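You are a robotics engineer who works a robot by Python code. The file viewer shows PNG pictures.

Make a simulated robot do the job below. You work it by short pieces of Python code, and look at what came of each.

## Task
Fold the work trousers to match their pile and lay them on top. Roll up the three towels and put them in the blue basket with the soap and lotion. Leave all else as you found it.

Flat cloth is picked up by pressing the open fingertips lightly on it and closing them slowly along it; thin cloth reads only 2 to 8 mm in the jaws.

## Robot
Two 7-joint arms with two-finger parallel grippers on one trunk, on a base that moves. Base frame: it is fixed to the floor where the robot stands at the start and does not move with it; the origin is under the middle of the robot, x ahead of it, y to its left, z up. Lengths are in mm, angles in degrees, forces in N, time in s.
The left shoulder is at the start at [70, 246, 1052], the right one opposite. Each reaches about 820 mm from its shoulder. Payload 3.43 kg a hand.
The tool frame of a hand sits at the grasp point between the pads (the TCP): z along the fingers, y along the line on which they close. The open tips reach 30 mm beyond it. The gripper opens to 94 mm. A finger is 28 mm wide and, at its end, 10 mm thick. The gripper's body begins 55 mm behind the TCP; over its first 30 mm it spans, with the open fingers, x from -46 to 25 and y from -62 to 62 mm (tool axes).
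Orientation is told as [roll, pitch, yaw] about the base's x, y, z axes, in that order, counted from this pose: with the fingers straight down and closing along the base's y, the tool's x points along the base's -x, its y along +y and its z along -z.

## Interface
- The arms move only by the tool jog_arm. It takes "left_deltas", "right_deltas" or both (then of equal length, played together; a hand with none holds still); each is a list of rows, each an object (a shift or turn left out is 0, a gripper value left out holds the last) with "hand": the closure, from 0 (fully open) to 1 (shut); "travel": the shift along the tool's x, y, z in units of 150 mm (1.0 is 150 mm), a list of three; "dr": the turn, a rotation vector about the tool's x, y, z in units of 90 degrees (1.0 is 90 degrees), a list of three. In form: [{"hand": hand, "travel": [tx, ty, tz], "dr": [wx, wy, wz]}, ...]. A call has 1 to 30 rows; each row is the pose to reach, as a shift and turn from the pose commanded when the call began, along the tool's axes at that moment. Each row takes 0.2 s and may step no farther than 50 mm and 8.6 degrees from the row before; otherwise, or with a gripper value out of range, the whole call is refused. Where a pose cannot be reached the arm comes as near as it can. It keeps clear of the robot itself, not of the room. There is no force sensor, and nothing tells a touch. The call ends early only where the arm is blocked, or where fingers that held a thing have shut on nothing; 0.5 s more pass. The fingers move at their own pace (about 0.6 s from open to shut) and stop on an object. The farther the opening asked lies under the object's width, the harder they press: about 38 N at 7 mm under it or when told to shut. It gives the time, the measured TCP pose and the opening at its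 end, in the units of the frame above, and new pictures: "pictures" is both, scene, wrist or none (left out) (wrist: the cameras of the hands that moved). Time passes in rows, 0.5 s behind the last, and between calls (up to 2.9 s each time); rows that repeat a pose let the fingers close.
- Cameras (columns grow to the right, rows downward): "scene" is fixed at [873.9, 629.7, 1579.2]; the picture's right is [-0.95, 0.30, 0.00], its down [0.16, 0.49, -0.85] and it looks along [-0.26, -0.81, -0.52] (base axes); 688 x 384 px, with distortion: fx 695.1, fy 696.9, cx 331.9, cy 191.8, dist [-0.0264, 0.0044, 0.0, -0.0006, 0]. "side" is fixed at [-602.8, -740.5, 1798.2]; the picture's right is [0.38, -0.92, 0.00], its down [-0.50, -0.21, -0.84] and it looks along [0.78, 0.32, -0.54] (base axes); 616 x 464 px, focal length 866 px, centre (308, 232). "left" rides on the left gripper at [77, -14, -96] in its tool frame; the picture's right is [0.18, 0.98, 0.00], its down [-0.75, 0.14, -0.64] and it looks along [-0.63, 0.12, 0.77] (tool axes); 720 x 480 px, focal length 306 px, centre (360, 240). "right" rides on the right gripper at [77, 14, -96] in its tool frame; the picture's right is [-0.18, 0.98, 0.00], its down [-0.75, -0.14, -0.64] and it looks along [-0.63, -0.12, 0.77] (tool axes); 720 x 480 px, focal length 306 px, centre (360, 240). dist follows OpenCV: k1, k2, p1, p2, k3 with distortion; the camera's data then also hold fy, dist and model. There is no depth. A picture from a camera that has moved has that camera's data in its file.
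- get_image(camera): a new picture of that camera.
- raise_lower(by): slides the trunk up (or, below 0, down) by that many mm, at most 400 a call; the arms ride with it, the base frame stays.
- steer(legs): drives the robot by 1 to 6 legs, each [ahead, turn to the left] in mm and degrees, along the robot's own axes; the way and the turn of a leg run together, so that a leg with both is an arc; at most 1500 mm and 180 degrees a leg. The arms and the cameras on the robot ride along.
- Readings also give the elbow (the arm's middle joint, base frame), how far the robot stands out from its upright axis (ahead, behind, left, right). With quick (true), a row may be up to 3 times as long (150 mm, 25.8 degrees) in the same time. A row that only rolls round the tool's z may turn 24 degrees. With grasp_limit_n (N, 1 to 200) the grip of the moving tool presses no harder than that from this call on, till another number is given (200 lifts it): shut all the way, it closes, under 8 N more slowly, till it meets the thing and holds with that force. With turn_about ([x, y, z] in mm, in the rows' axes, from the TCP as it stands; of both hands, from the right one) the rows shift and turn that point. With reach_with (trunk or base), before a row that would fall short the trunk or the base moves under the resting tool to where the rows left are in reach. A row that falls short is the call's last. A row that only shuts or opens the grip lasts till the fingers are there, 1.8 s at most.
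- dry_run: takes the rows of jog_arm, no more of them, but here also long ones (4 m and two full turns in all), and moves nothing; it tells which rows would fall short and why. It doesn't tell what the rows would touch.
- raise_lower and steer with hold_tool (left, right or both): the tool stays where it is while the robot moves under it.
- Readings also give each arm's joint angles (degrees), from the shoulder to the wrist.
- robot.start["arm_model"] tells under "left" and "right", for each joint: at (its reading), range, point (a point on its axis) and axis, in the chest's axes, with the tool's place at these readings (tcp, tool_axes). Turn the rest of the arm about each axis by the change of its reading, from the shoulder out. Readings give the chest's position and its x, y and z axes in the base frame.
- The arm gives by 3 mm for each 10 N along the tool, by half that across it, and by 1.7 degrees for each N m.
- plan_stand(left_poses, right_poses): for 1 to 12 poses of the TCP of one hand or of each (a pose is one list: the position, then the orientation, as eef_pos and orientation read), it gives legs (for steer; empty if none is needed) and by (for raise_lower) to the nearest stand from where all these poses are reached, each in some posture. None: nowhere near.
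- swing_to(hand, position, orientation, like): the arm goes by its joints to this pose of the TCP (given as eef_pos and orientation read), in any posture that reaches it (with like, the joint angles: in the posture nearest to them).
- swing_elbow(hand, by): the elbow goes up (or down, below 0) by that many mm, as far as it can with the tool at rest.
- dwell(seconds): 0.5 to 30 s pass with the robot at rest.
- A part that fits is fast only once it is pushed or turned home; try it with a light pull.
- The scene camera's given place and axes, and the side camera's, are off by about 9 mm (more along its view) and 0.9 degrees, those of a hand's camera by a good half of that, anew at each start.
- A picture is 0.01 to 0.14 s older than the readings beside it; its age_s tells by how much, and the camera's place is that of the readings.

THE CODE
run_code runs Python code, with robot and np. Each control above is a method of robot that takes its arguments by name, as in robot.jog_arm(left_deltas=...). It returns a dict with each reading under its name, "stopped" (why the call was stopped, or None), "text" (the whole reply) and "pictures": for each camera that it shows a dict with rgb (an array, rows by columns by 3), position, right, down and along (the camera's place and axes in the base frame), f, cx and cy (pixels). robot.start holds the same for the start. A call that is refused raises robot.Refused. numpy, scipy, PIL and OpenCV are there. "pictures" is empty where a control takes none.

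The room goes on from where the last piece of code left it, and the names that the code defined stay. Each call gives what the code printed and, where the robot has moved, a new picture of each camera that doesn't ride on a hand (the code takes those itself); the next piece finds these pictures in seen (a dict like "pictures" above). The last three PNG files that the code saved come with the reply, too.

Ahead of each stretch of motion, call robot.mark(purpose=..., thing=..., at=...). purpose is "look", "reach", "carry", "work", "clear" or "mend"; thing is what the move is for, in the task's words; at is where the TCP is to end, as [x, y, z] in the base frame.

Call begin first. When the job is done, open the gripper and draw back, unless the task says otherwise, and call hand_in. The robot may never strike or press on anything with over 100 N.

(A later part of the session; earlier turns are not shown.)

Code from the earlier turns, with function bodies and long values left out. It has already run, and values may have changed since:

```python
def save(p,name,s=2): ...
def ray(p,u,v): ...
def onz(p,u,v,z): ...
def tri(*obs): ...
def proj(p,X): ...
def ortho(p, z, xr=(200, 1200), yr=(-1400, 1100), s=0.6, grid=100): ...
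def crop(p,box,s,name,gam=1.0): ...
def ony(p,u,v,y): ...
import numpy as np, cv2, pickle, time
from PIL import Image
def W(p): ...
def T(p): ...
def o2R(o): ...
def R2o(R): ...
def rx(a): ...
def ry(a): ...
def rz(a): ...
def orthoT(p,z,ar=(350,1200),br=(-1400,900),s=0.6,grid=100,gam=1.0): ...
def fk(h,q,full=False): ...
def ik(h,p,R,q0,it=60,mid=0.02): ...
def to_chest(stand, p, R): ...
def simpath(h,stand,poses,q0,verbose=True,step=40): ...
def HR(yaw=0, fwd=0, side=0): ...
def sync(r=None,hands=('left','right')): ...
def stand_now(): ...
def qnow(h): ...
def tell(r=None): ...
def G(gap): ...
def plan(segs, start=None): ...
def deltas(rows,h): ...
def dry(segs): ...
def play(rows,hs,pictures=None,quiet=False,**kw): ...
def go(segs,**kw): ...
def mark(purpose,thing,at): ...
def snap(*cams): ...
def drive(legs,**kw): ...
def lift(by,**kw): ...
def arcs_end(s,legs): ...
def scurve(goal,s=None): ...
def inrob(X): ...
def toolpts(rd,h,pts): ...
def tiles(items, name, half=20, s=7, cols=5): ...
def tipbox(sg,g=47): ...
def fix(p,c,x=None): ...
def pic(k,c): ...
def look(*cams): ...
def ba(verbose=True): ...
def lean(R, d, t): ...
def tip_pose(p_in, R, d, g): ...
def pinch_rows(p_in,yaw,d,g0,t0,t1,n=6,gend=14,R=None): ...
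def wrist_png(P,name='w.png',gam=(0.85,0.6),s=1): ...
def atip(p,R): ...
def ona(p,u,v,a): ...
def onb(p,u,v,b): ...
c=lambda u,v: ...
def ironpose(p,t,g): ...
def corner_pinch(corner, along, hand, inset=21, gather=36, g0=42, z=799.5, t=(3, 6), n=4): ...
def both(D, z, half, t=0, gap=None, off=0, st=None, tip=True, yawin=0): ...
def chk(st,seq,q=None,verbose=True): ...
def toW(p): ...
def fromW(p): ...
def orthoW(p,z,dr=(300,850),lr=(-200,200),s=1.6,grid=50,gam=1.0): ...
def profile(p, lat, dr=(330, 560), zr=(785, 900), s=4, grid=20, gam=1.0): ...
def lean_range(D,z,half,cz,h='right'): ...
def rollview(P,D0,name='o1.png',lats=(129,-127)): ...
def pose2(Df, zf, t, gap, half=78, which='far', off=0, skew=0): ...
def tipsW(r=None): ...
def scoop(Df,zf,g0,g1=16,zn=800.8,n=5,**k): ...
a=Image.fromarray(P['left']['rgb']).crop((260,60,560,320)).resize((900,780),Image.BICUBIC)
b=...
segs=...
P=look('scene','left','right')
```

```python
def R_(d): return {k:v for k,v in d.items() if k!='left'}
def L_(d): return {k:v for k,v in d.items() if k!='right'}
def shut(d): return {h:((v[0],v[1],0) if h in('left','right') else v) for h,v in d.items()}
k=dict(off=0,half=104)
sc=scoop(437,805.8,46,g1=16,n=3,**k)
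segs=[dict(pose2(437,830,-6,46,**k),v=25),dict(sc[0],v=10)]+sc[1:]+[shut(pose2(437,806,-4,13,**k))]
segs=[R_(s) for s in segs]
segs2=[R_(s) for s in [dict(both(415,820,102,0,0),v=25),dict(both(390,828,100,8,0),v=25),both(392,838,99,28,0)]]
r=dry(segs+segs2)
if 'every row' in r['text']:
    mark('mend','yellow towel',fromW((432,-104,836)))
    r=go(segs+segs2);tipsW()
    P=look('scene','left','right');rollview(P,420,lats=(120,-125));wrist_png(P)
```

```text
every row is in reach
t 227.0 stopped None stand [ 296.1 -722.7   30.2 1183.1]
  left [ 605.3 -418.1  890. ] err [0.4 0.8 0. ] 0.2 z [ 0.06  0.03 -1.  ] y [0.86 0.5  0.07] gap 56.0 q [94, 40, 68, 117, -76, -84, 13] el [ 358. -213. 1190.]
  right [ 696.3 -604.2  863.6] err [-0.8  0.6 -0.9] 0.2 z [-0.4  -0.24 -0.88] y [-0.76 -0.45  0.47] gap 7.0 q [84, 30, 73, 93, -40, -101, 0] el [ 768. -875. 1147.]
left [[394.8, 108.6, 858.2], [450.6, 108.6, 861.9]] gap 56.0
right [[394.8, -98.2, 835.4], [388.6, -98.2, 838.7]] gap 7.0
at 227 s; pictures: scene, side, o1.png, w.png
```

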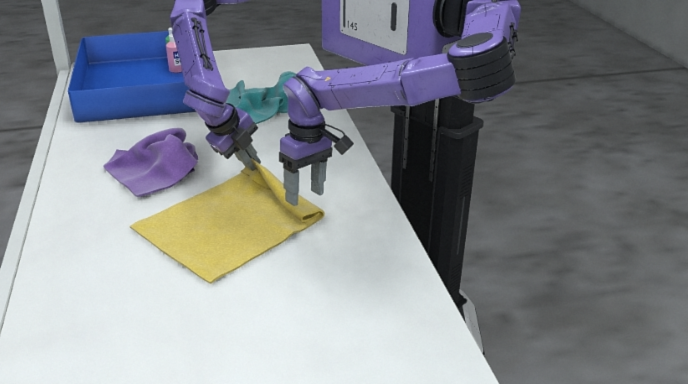

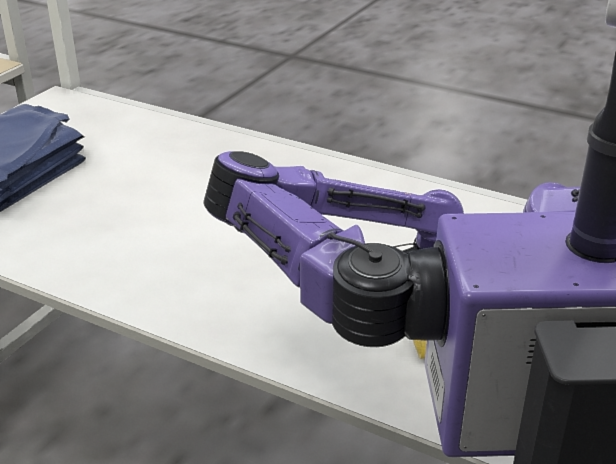

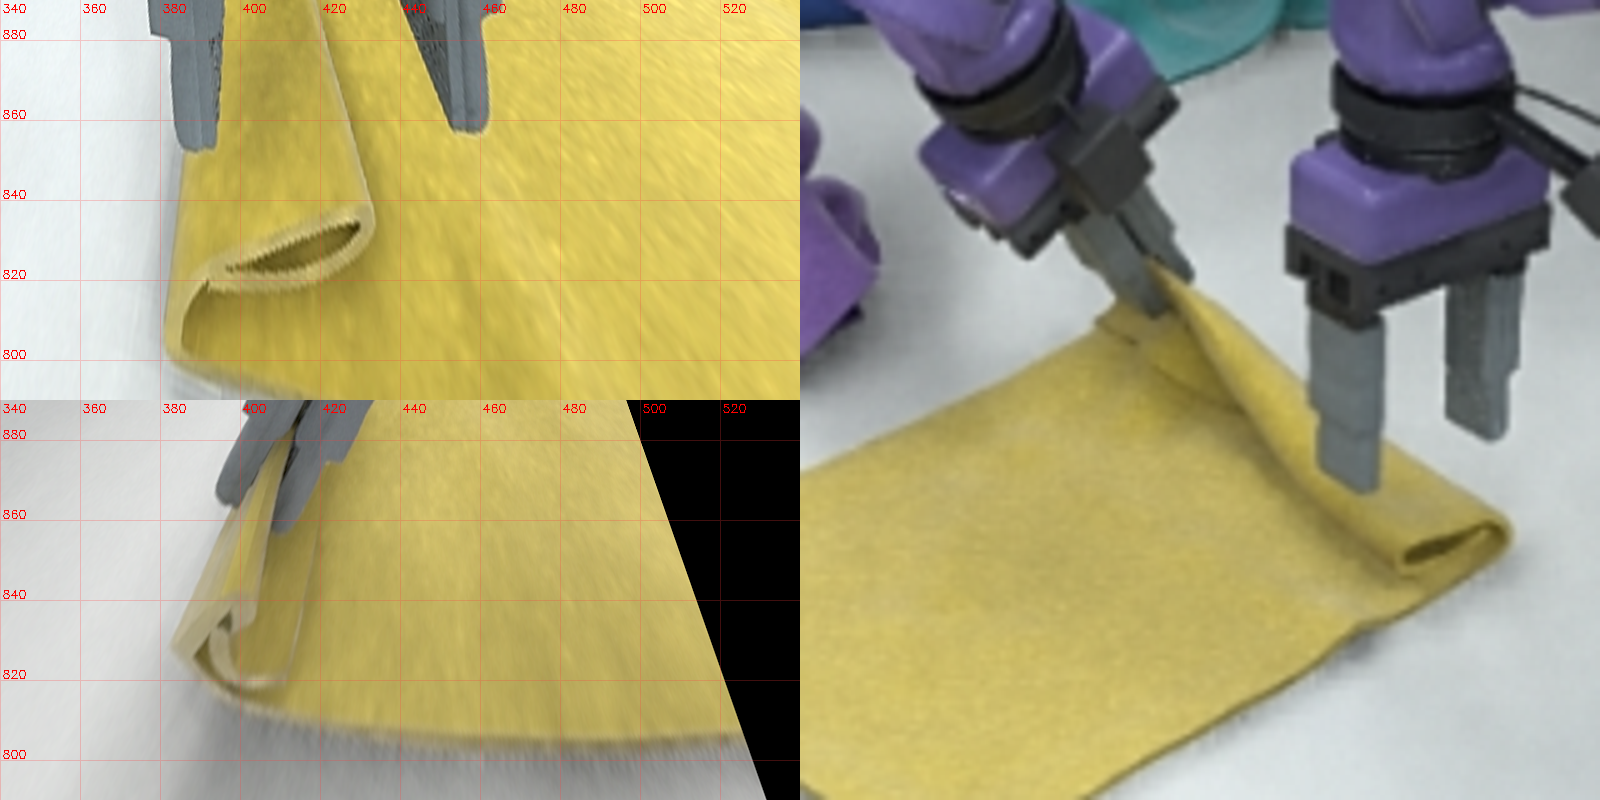

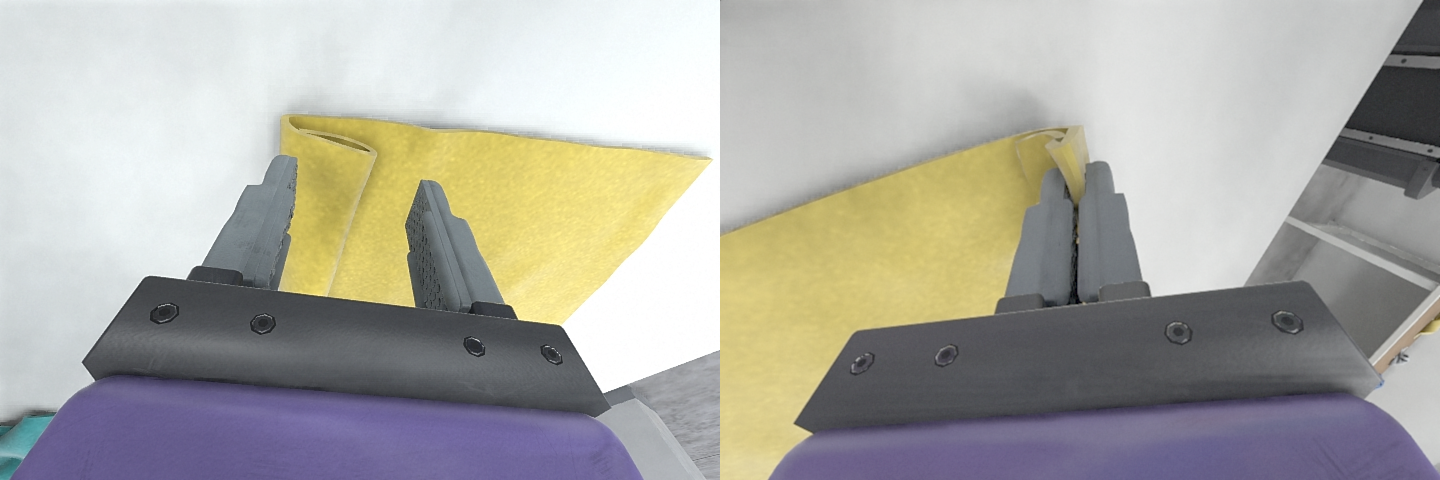

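```python
segs=[R_(s) for s in [both(393,836,99,50,0),both(397,826,99,62,0),dict(both(412,825,100,62,0),v=10),dict(both(425,824,101,59,0),v=10)]]
r=dry(segs)
if 'every row' in r['text']:
    mark('work','yellow towel',fromW((450,-101,840)))
    r=go(segs);tipsW()
    P=look('scene','left','right');rollview(P,420,lats=(120,-125));wrist_png(P)
```

```text
every row is in reach
t 229.4 stopped None stand [ 295.8 -722.8   30.2 1183.1]
  left [ 605.1 -418.1  890.1] err [0.2 0.8 0.1] 0.2 z [ 0.06  0.03 -1.  ] y [0.86 0.5  0.07] gap 56.0 q [94, 40, 68, 117, -76, -84, 13] el [ 358. -213. 1190.]
  right [ 736.  -583.9  839. ] err [-0.7  0.3 -0.5] 0.2 z [-0.74 -0.43 -0.52] y [-0.45 -0.26  0.86] gap 7.0 q [75, 2, 60, 35, 16, -147, -1] el [ 712. -750. 1094.]
left [[394.6, 108.7, 858.3], [450.5, 108.7, 862.0]] gap 56.0
right [[426.4, -100.5, 820.5], [422.8, -100.5, 826.5]] gap 7.0
at 229 s; pictures: scene, side, o1.png, w.png
```

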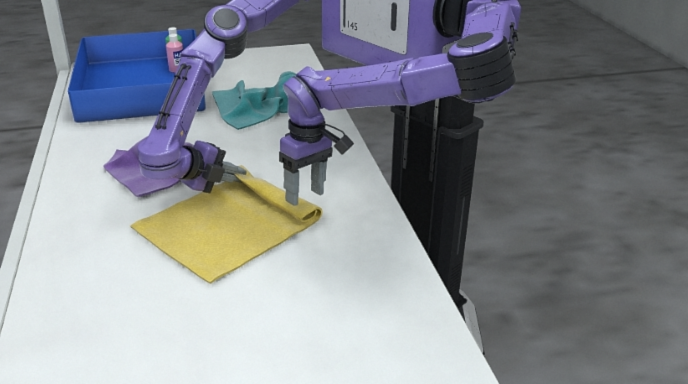

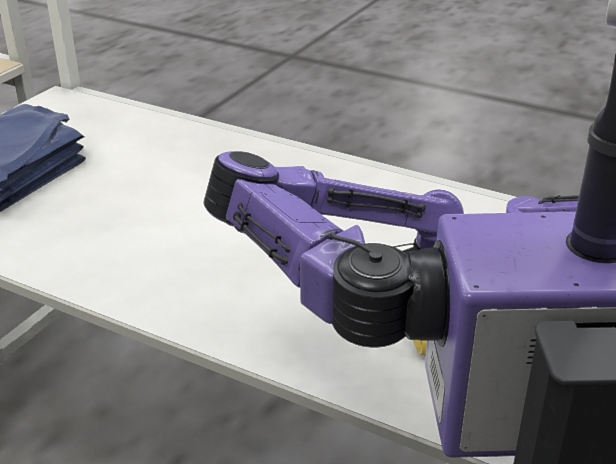

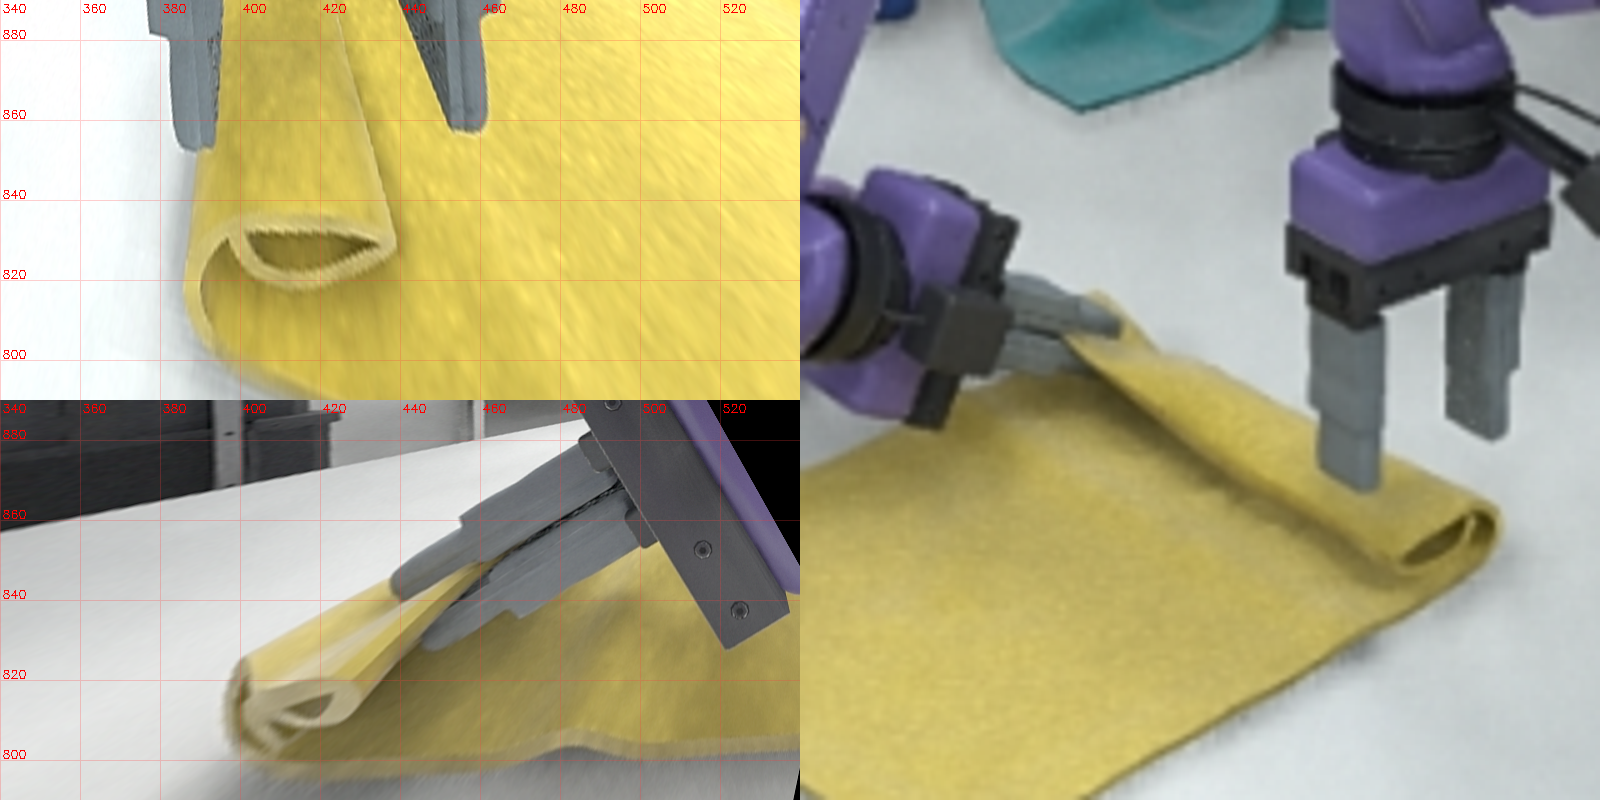

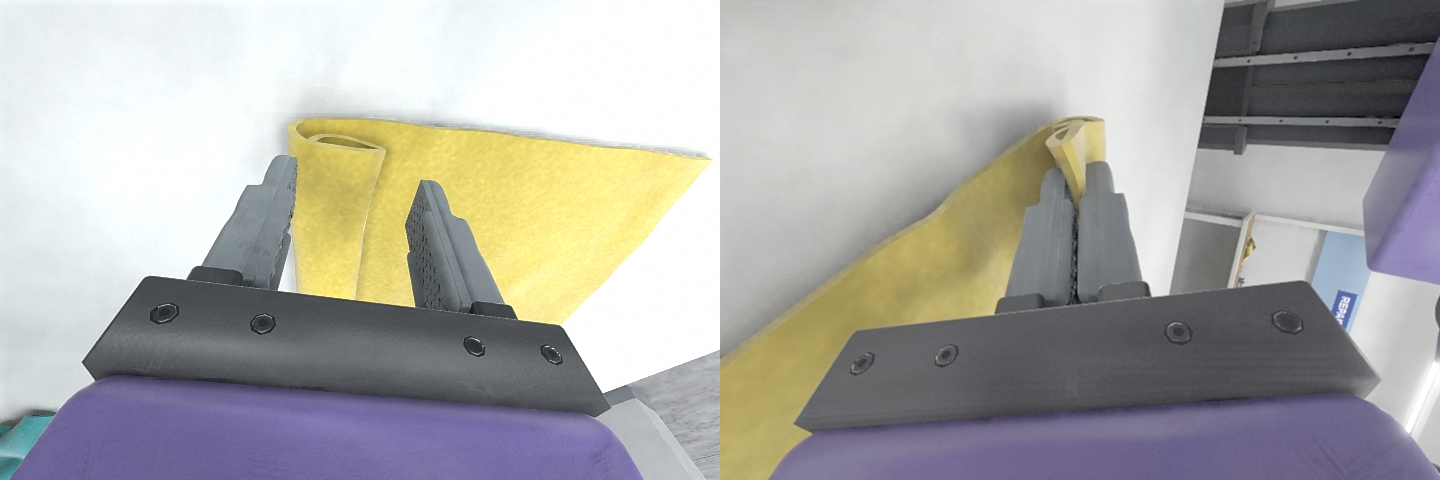

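```python
k=dict(off=0,half=101)
segs=[R_(s) for s in [pose2(428,823,57,15,**k),pose2(440,824,54,24,**k),pose2(456,825,48,28,**k),pose2(466,832,40,32,**k),pose2(468,846,24,42,**k),pose2(460,858,8,52,**k),pose2(452,862,-4,56,off=0,half=100)]]
mark('clear','yellow towel',fromW((422,-100,890)))
r=go(segs);tipsW()
P=look('scene','left','right');rollview(P,420,lats=(122,-125));wrist_png(P)
def topview(P,D0,z=815,name='o2.png'):
    Image.fromarray(np.hstack([orthoW(P['left'],z,dr=(D0-80,D0+120),lr=(0,170),s=3.5,grid=20),orthoW(P['right'],z,dr=(D0-80,D0+120),lr=(-170,0),s=3.5,grid=20,gam=.7)])).save(name)
topview(P,420)
```

```text
t 232.0 stopped None stand [ 295.7 -723.2   30.2 1183.6]
  left [ 605.1 -418.4  890.1] err [0.1 0.5 0.1] 0.2 z [ 0.06  0.03 -1.  ] y [0.86 0.5  0.07] gap 56.0 q [94, 40, 68, 117, -76, -84, 13] el [ 358. -213. 1190.]
  right [ 710.4 -597.4  889.3] err [-0.8  0.3 -0.7] 0.2 z [ 0.06  0.04 -1.  ] y [-0.86 -0.5  -0.07] gap 56.0 q [96, 38, 66, 116, -76, -82, 13] el [ 770. -910. 1196.]
left [[394.4, 108.4, 858.3], [450.2, 108.4, 862.0]] gap 56.0
right [[451.5, -99.3, 861.4], [395.6, -99.2, 857.4]] gap 56.0
at 232 s; pictures: scene, side, o1.png, w.png, o2.png
```

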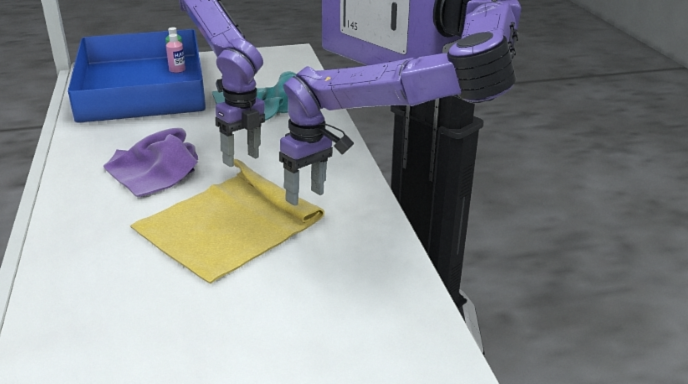

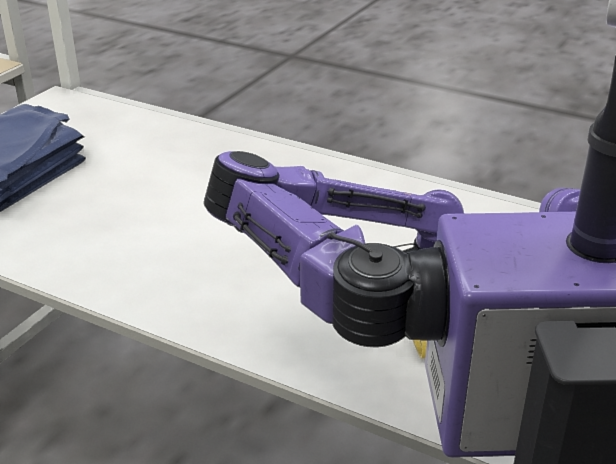

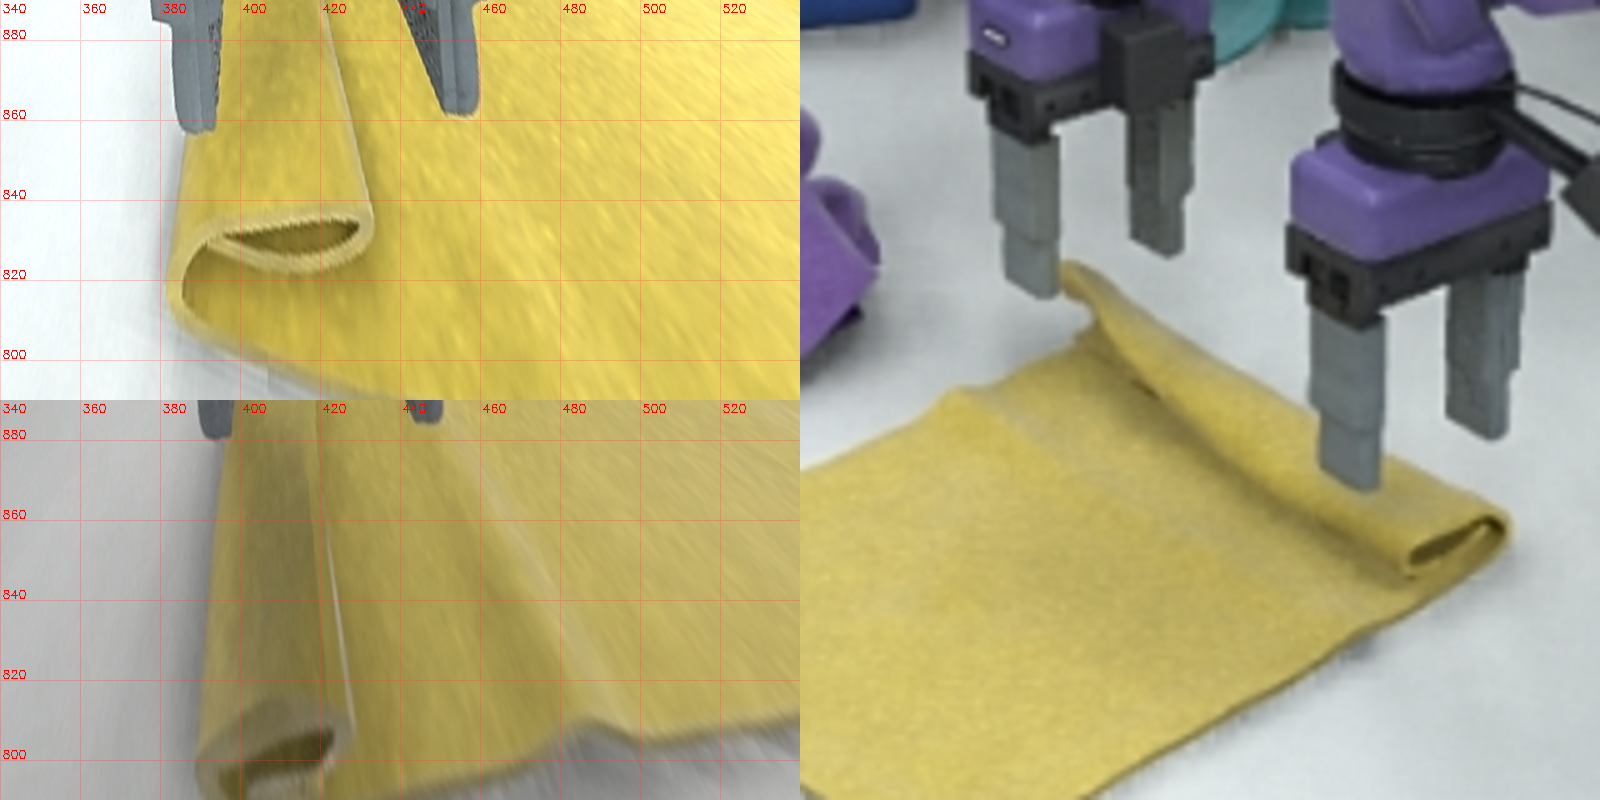

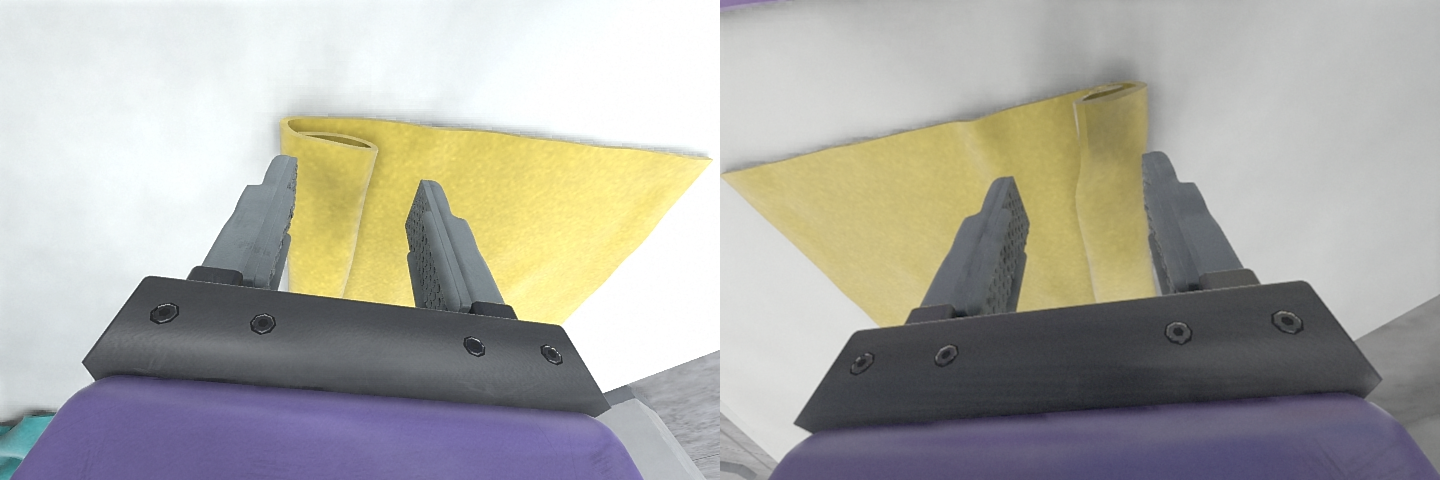

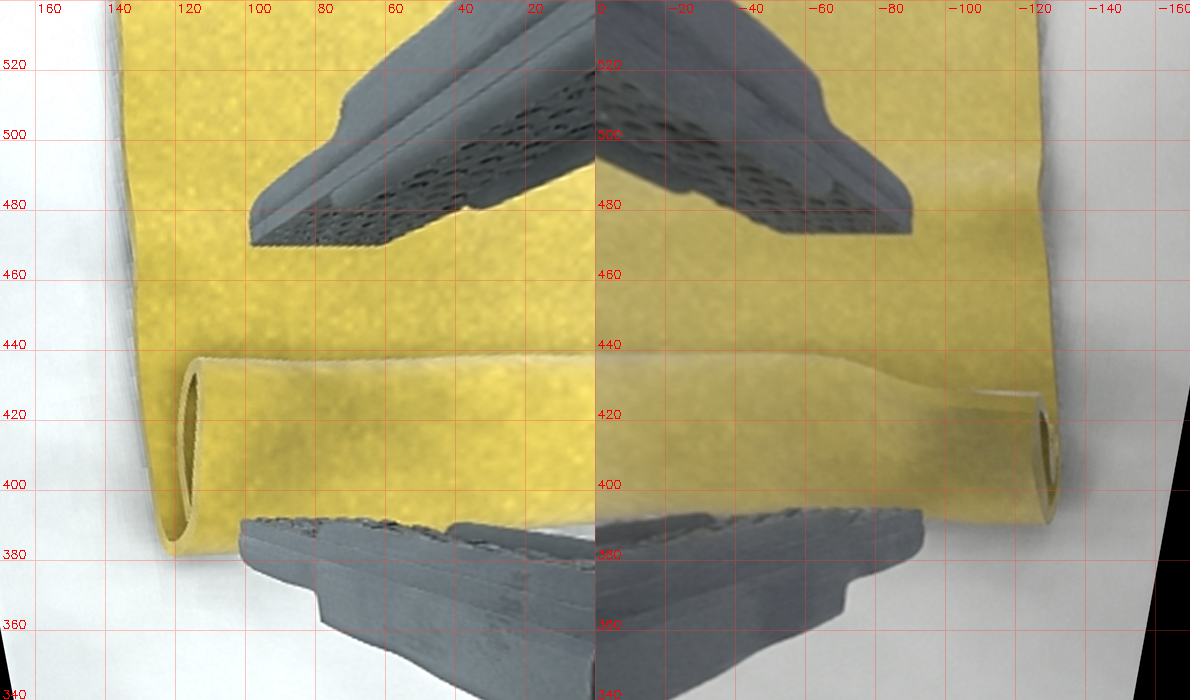

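```python
k=dict(off=-4,half=98,skew=-2)
sc=scoop(422,809.5,52,g1=23,n=3,**k)
segs=[dict(pose2(424,836,-9,52,**k),v=25),dict(sc[0],v=11)]+sc[1:]+[shut(pose2(422,810,-7,18,**k))]
segs2=[dict(both(398,820,98,-4,0,off=0),v=25),dict(both(374,829,99,10,0,off=5),v=25),both(376,836,99,34,0,off=6)]
r=dry(segs+segs2)
if 'every row' in r['text']:
    mark('work','yellow towel',fromW((412,-4,840)))
    r=go(segs+segs2);tipsW()
    P=look('scene','left','right');rollview(P,400,lats=(128,-118));wrist_png(P)
```

```text
every row is in reach
t 235.5 stopped None stand [ 295.8 -723.3   30.2 1182.6]
  left [ 582.5 -434.8  860.6] err [-0.4  0.4 -0.3] 0.2 z [-0.48 -0.28 -0.83] y [ 0.72  0.42 -0.56] gap 7.4 q [87, 29, 67, 91, -32, -100, -4] el [ 403. -241. 1159.]
  right [ 681.6 -606.1  860. ] err [-0.9  0.3 -0.9] 0.2 z [-0.48 -0.28 -0.83] y [-0.72 -0.42  0.56] gap 9.0 q [88, 27, 66, 90, -32, -99, -4] el [ 767. -857. 1160.]
left [[372.8, 105.6, 837.8], [379.0, 105.6, 833.6]] gap 7.4
right [[379.2, -92.4, 832.6], [371.7, -92.4, 837.6]] gap 9.0
at 236 s; pictures: scene, side, o1.png, w.png
```

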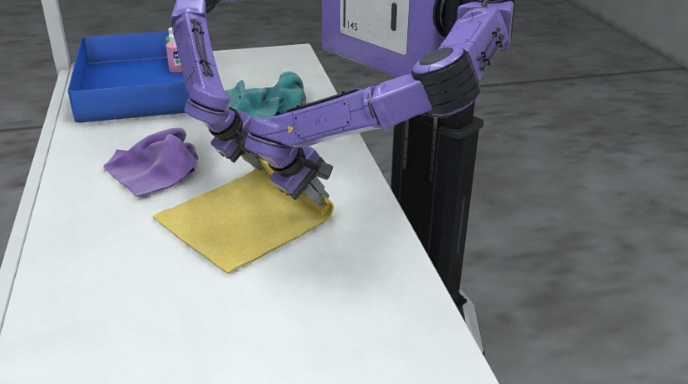

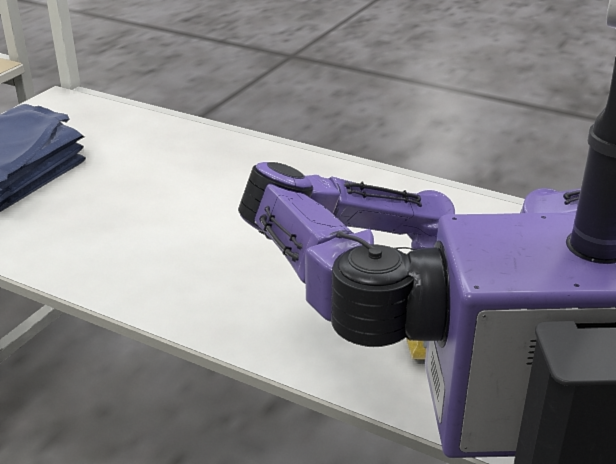

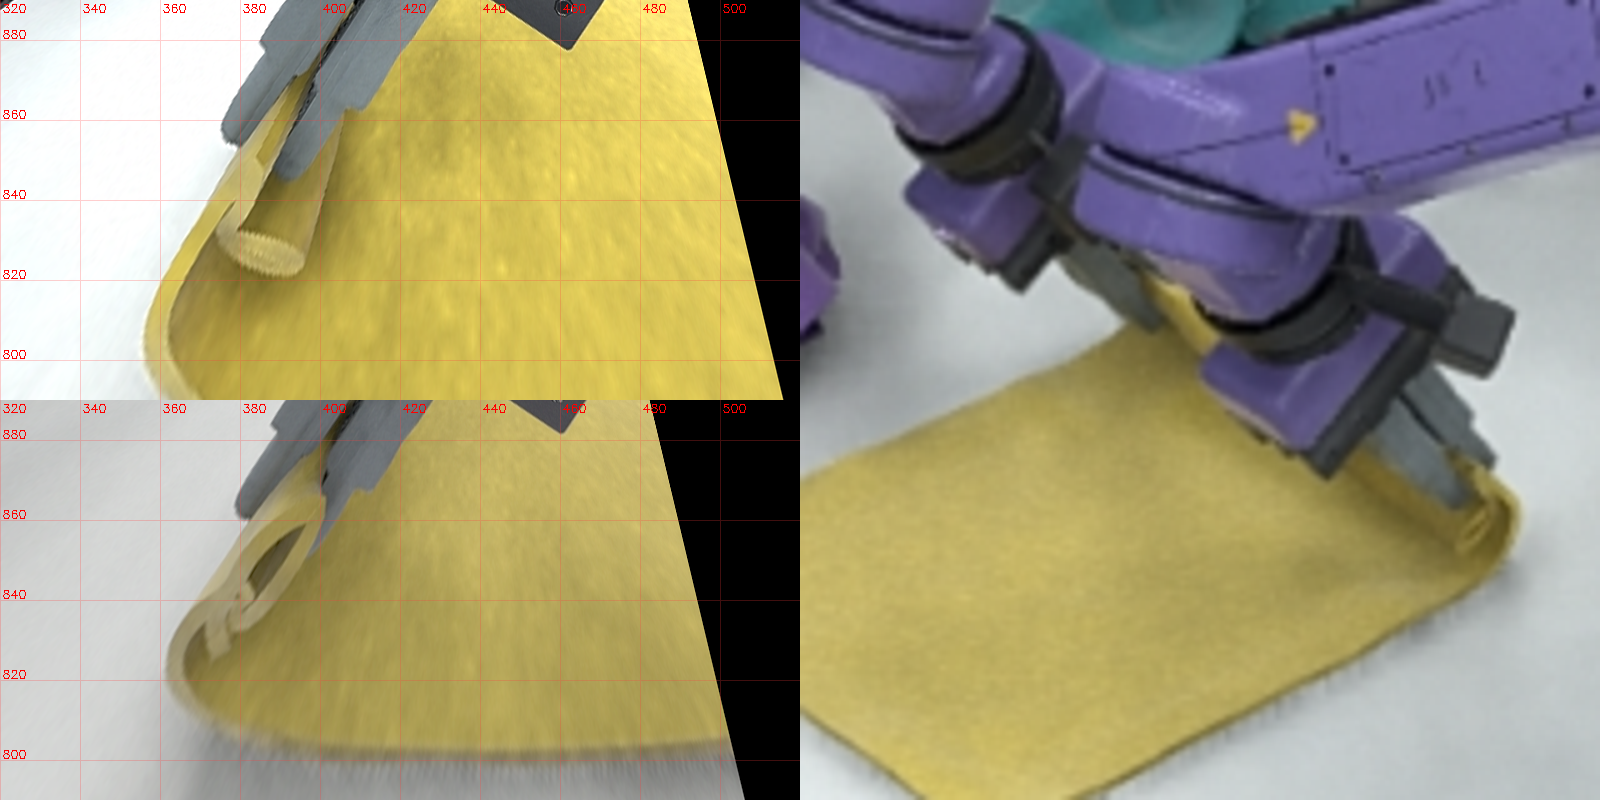

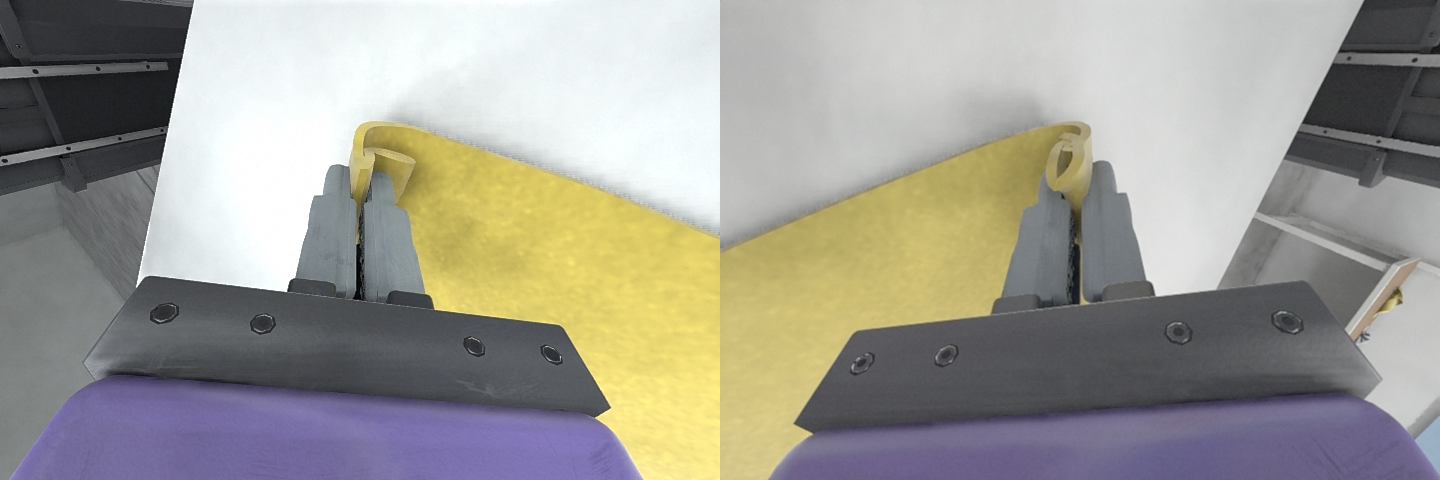

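```python
k=dict(off=8)
segs=[both(379,832,99,50,0,**k),both(386,828,99,61,0,**k),dict(both(399,827,99,61,0,**k),v=14),dict(both(411,826,99,60,0,**k),v=14)]
r=dry(segs)
if 'every row' in r['text']:
    mark('work','yellow towel',fromW((437,8,841)))
    r=go(segs);tipsW()
    P=look('scene','left','right');rollview(P,400,lats=(128,-118));wrist_png(P)
```

```text
every row is in reach
t 238.0 stopped None stand [ 295.8 -723.    30.2 1183.5]
  left [ 620.3 -410.2  840.3] err [ 0.1  1.  -0.7] 0.3 z [-0.75 -0.44 -0.5 ] y [ 0.43  0.25 -0.87] gap 7.2 q [77, 6, 57, 42, 15, -142, -3] el [ 472. -331. 1104.]
  right [ 719.3 -581.7  840.5] err [-0.4  0.7 -0.5] 0.1 z [-0.75 -0.43 -0.5 ] y [-0.43 -0.25  0.87] gap 9.0 q [76, 4, 59, 40, 15, -142, -2] el [ 717. -754. 1100.]
left [[409.8, 107.8, 828.5], [413.4, 107.9, 822.3]] gap 7.2
right [[413.3, -90.2, 821.6], [408.8, -90.2, 829.3]] gap 9.0
at 238 s; pictures: scene, side, o1.png, w.png
```

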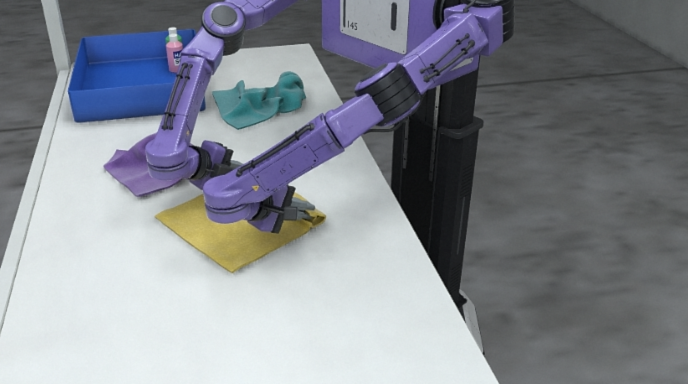

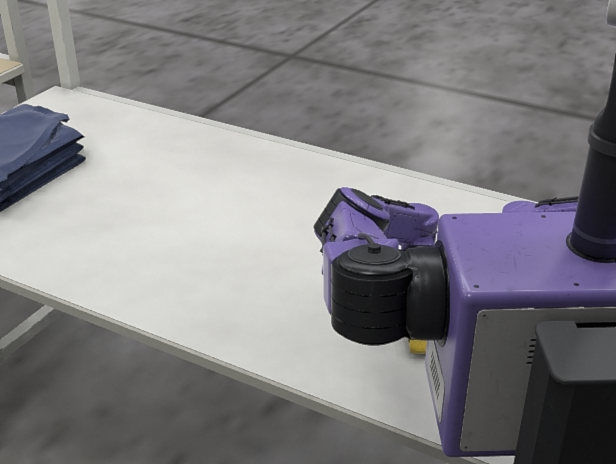

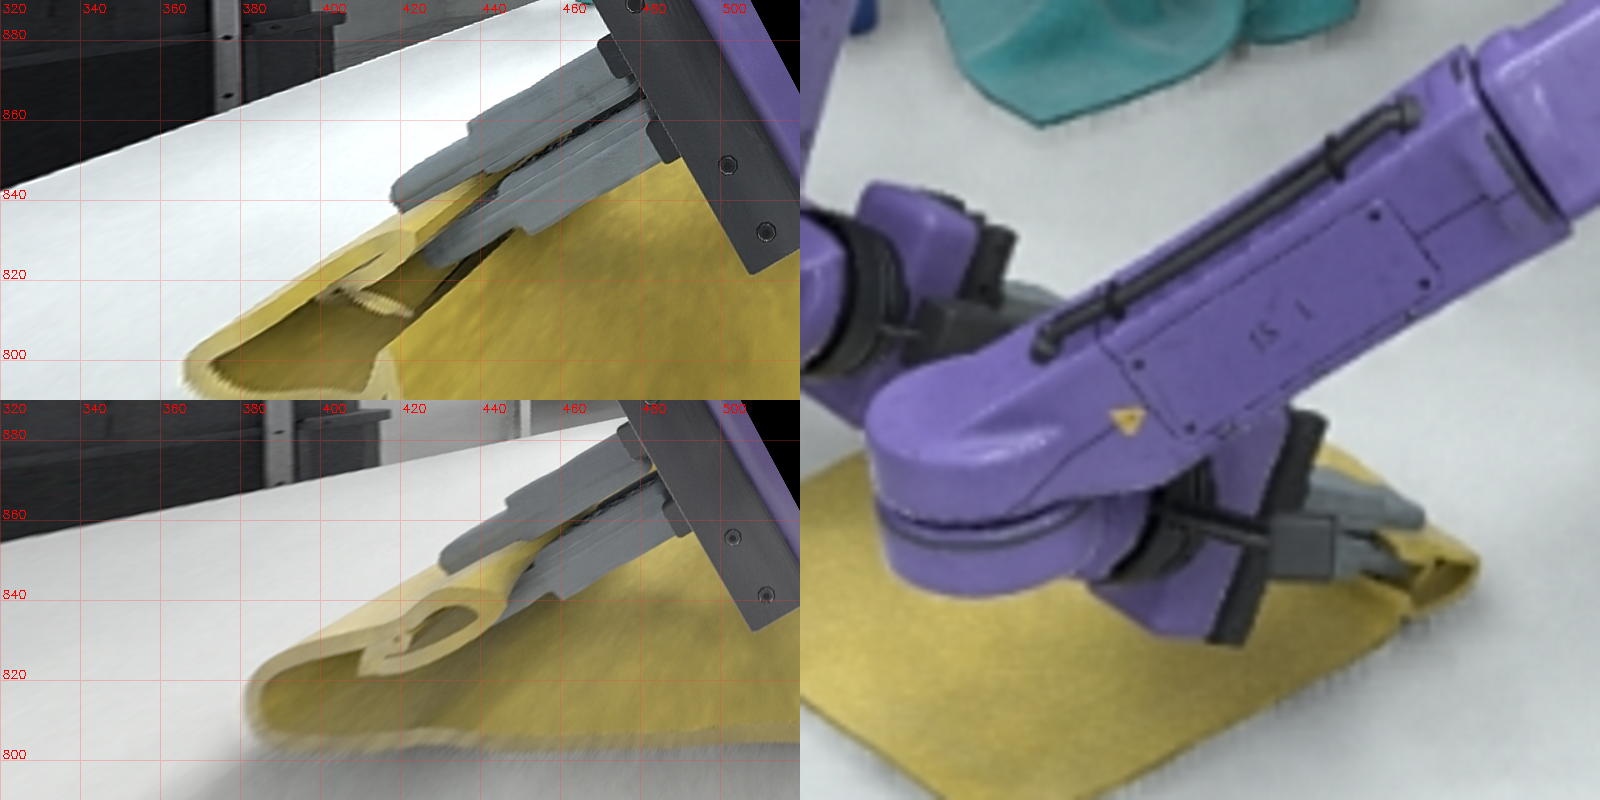

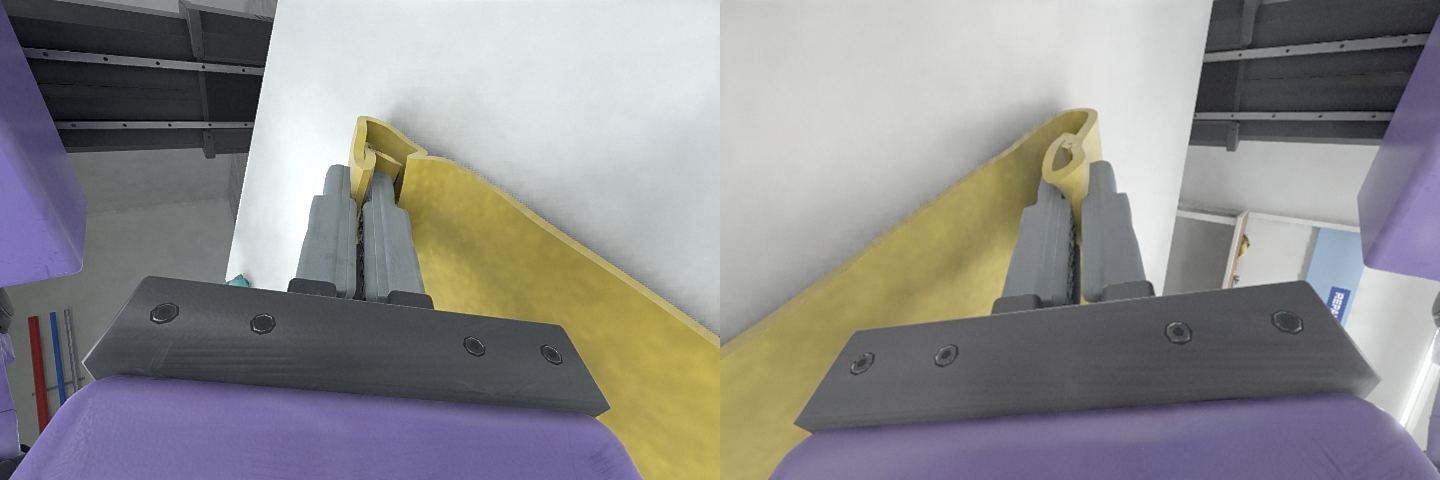

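```python
k=dict(off=9)
segs=[dict(both(398,826,99,62,0,**k),v=14),dict(both(380,824,99,63,0,**k),v=14)]
r=dry(segs)
if 'every row' in r['text']:
    mark('work','yellow towel',fromW((407,9,838)))
    r=go(segs);tipsW()
    P=look('scene','left','right');rollview(P,390,lats=(132,-118));wrist_png(P)
```

```text
every row is in reach
t 239.3 stopped None stand [ 295.9 -722.9   30.2 1182.4]
  left [ 593.1 -425.   837.5] err [-0.4  0.6 -0.1] 0.2 z [-0.77 -0.45 -0.46] y [ 0.4   0.23 -0.89] gap 7.2 q [78, 11, 60, 54, 10, -136, -3] el [ 458. -307. 1105.]
  right [ 692.1 -596.3  837.4] err [-0.9  0.4 -0.2] 0.2 z [-0.77 -0.45 -0.46] y [-0.39 -0.23  0.89] gap 9.0 q [77, 8, 59, 51, 12, -136, -2] el [ 730. -774. 1104.]
left [[378.3, 108.6, 827.0], [381.6, 108.6, 820.6]] gap 7.2
right [[381.5, -89.1, 819.7], [377.4, -89.1, 827.7]] gap 9.0
at 239 s; pictures: scene, side, o1.png, w.png
```

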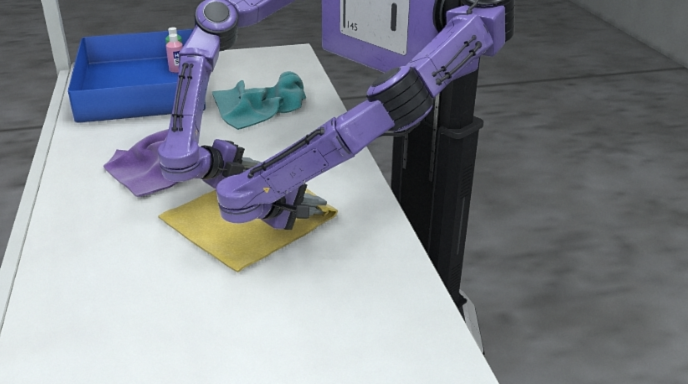

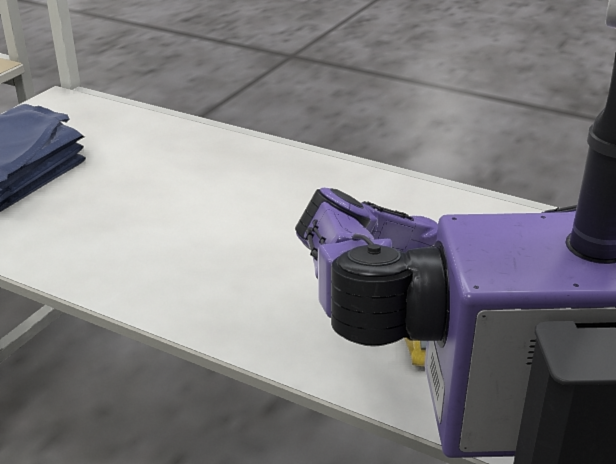

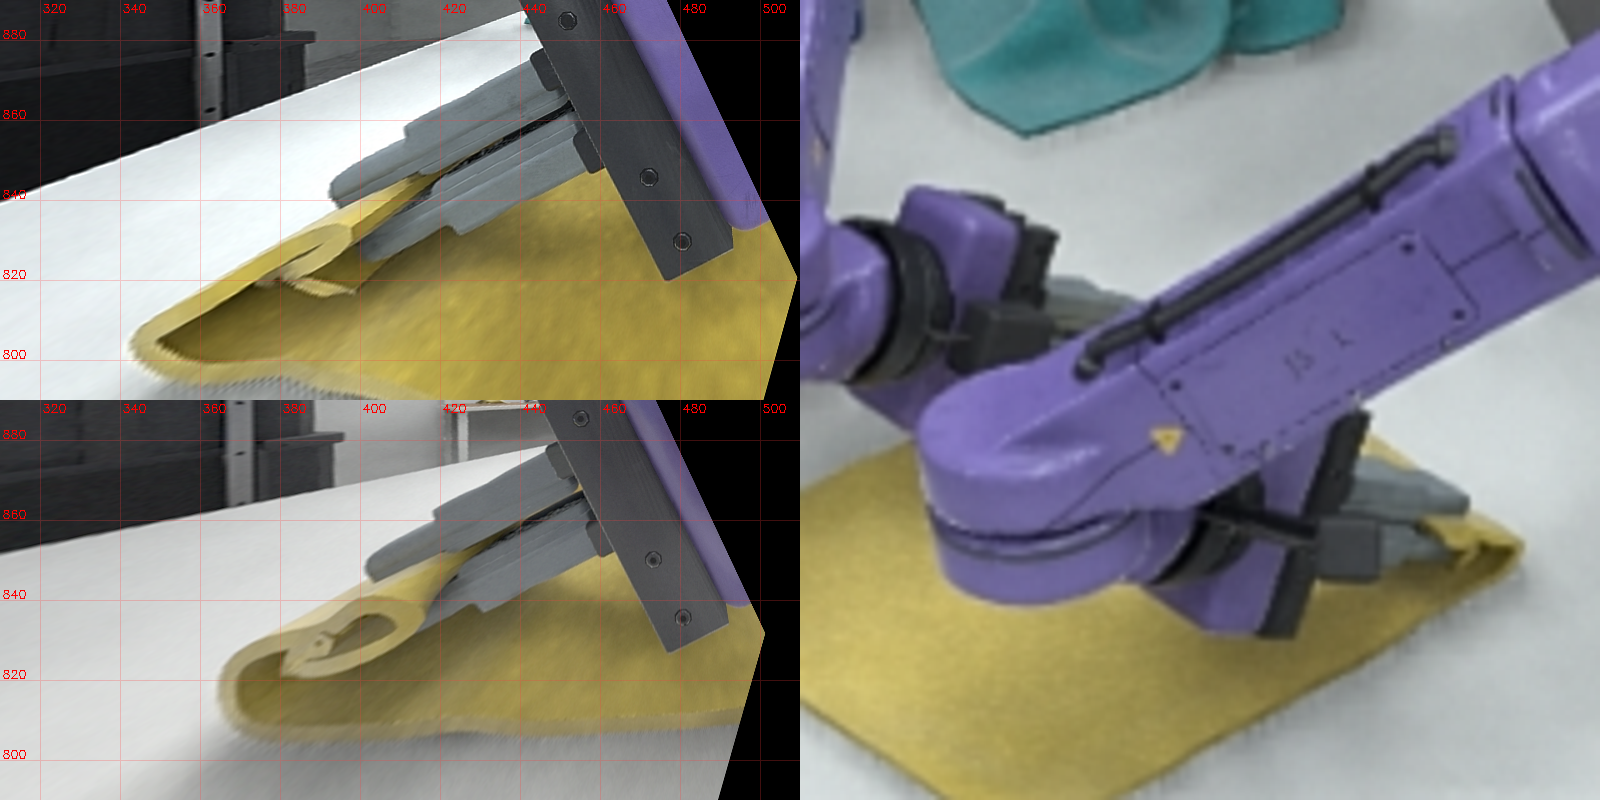

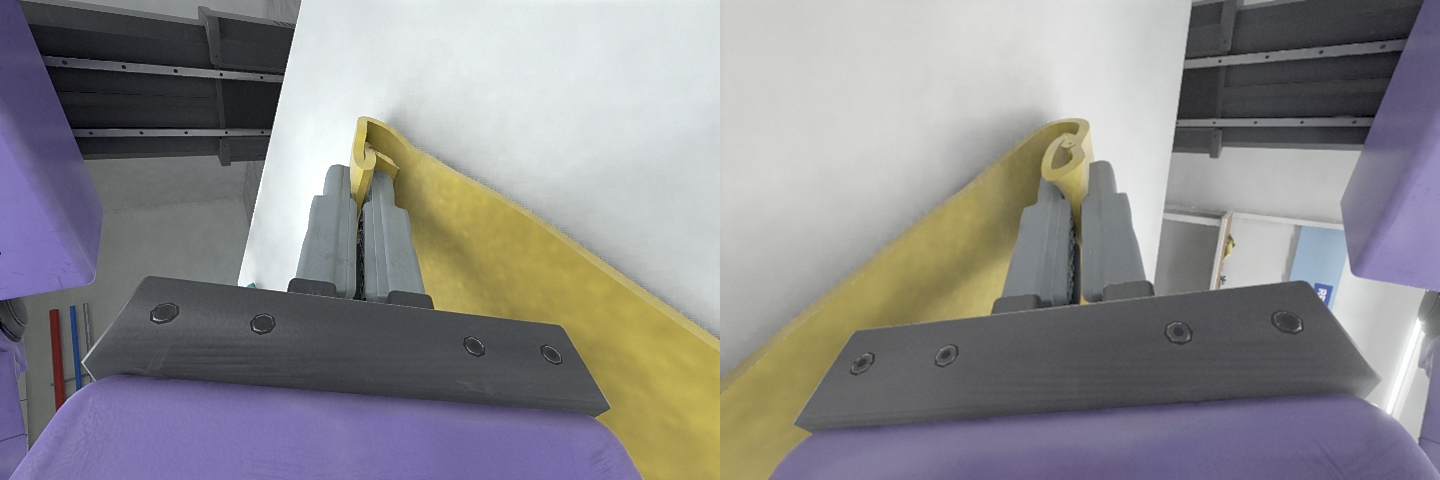

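```python
k=dict(off=9,half=99)
segs=[pose2(383,823,61,16,**k),pose2(395,824,57,25,**k),pose2(412,825,50,30,**k),pose2(424,832,40,34,**k),pose2(426,846,24,44,**k),pose2(418,858,8,54,**k),pose2(408,862,-6,60,**k)]
mark('clear','yellow towel',fromW((376,9,890)))
r=go(segs);tipsW()
P=look('scene','left','right');rollview(P,380,lats=(132,-118));wrist_png(P);topview(P,380)
```

```text
t 242.1 stopped None stand [ 295.9 -722.8   30.2 1182.6]
  left [ 565.5 -440.6  888.5] err [-0.6  0.9 -0.2] 0.2 z [ 0.09  0.05 -0.99] y [0.86 0.5  0.1 ] gap 60.2 q [99, 41, 62, 127, -82, -80, 22] el [ 351. -210. 1205.]
  right [ 664.4 -612.7  888.8] err [-1.3 -0.   0.1] 0.2 z [ 0.09  0.05 -0.99] y [-0.86 -0.5  -0.11] gap 59.8 q [100, 36, 62, 126, -81, -79, 24] el [ 770. -906. 1211.]
left [[348.1, 109.0, 855.6], [408.0, 109.1, 861.8]] gap 60.2
right [[406.8, -89.4, 862.1], [347.4, -89.3, 855.8]] gap 59.8
at 242 s; pictures: scene, side, o1.png, w.png, o2.png
```

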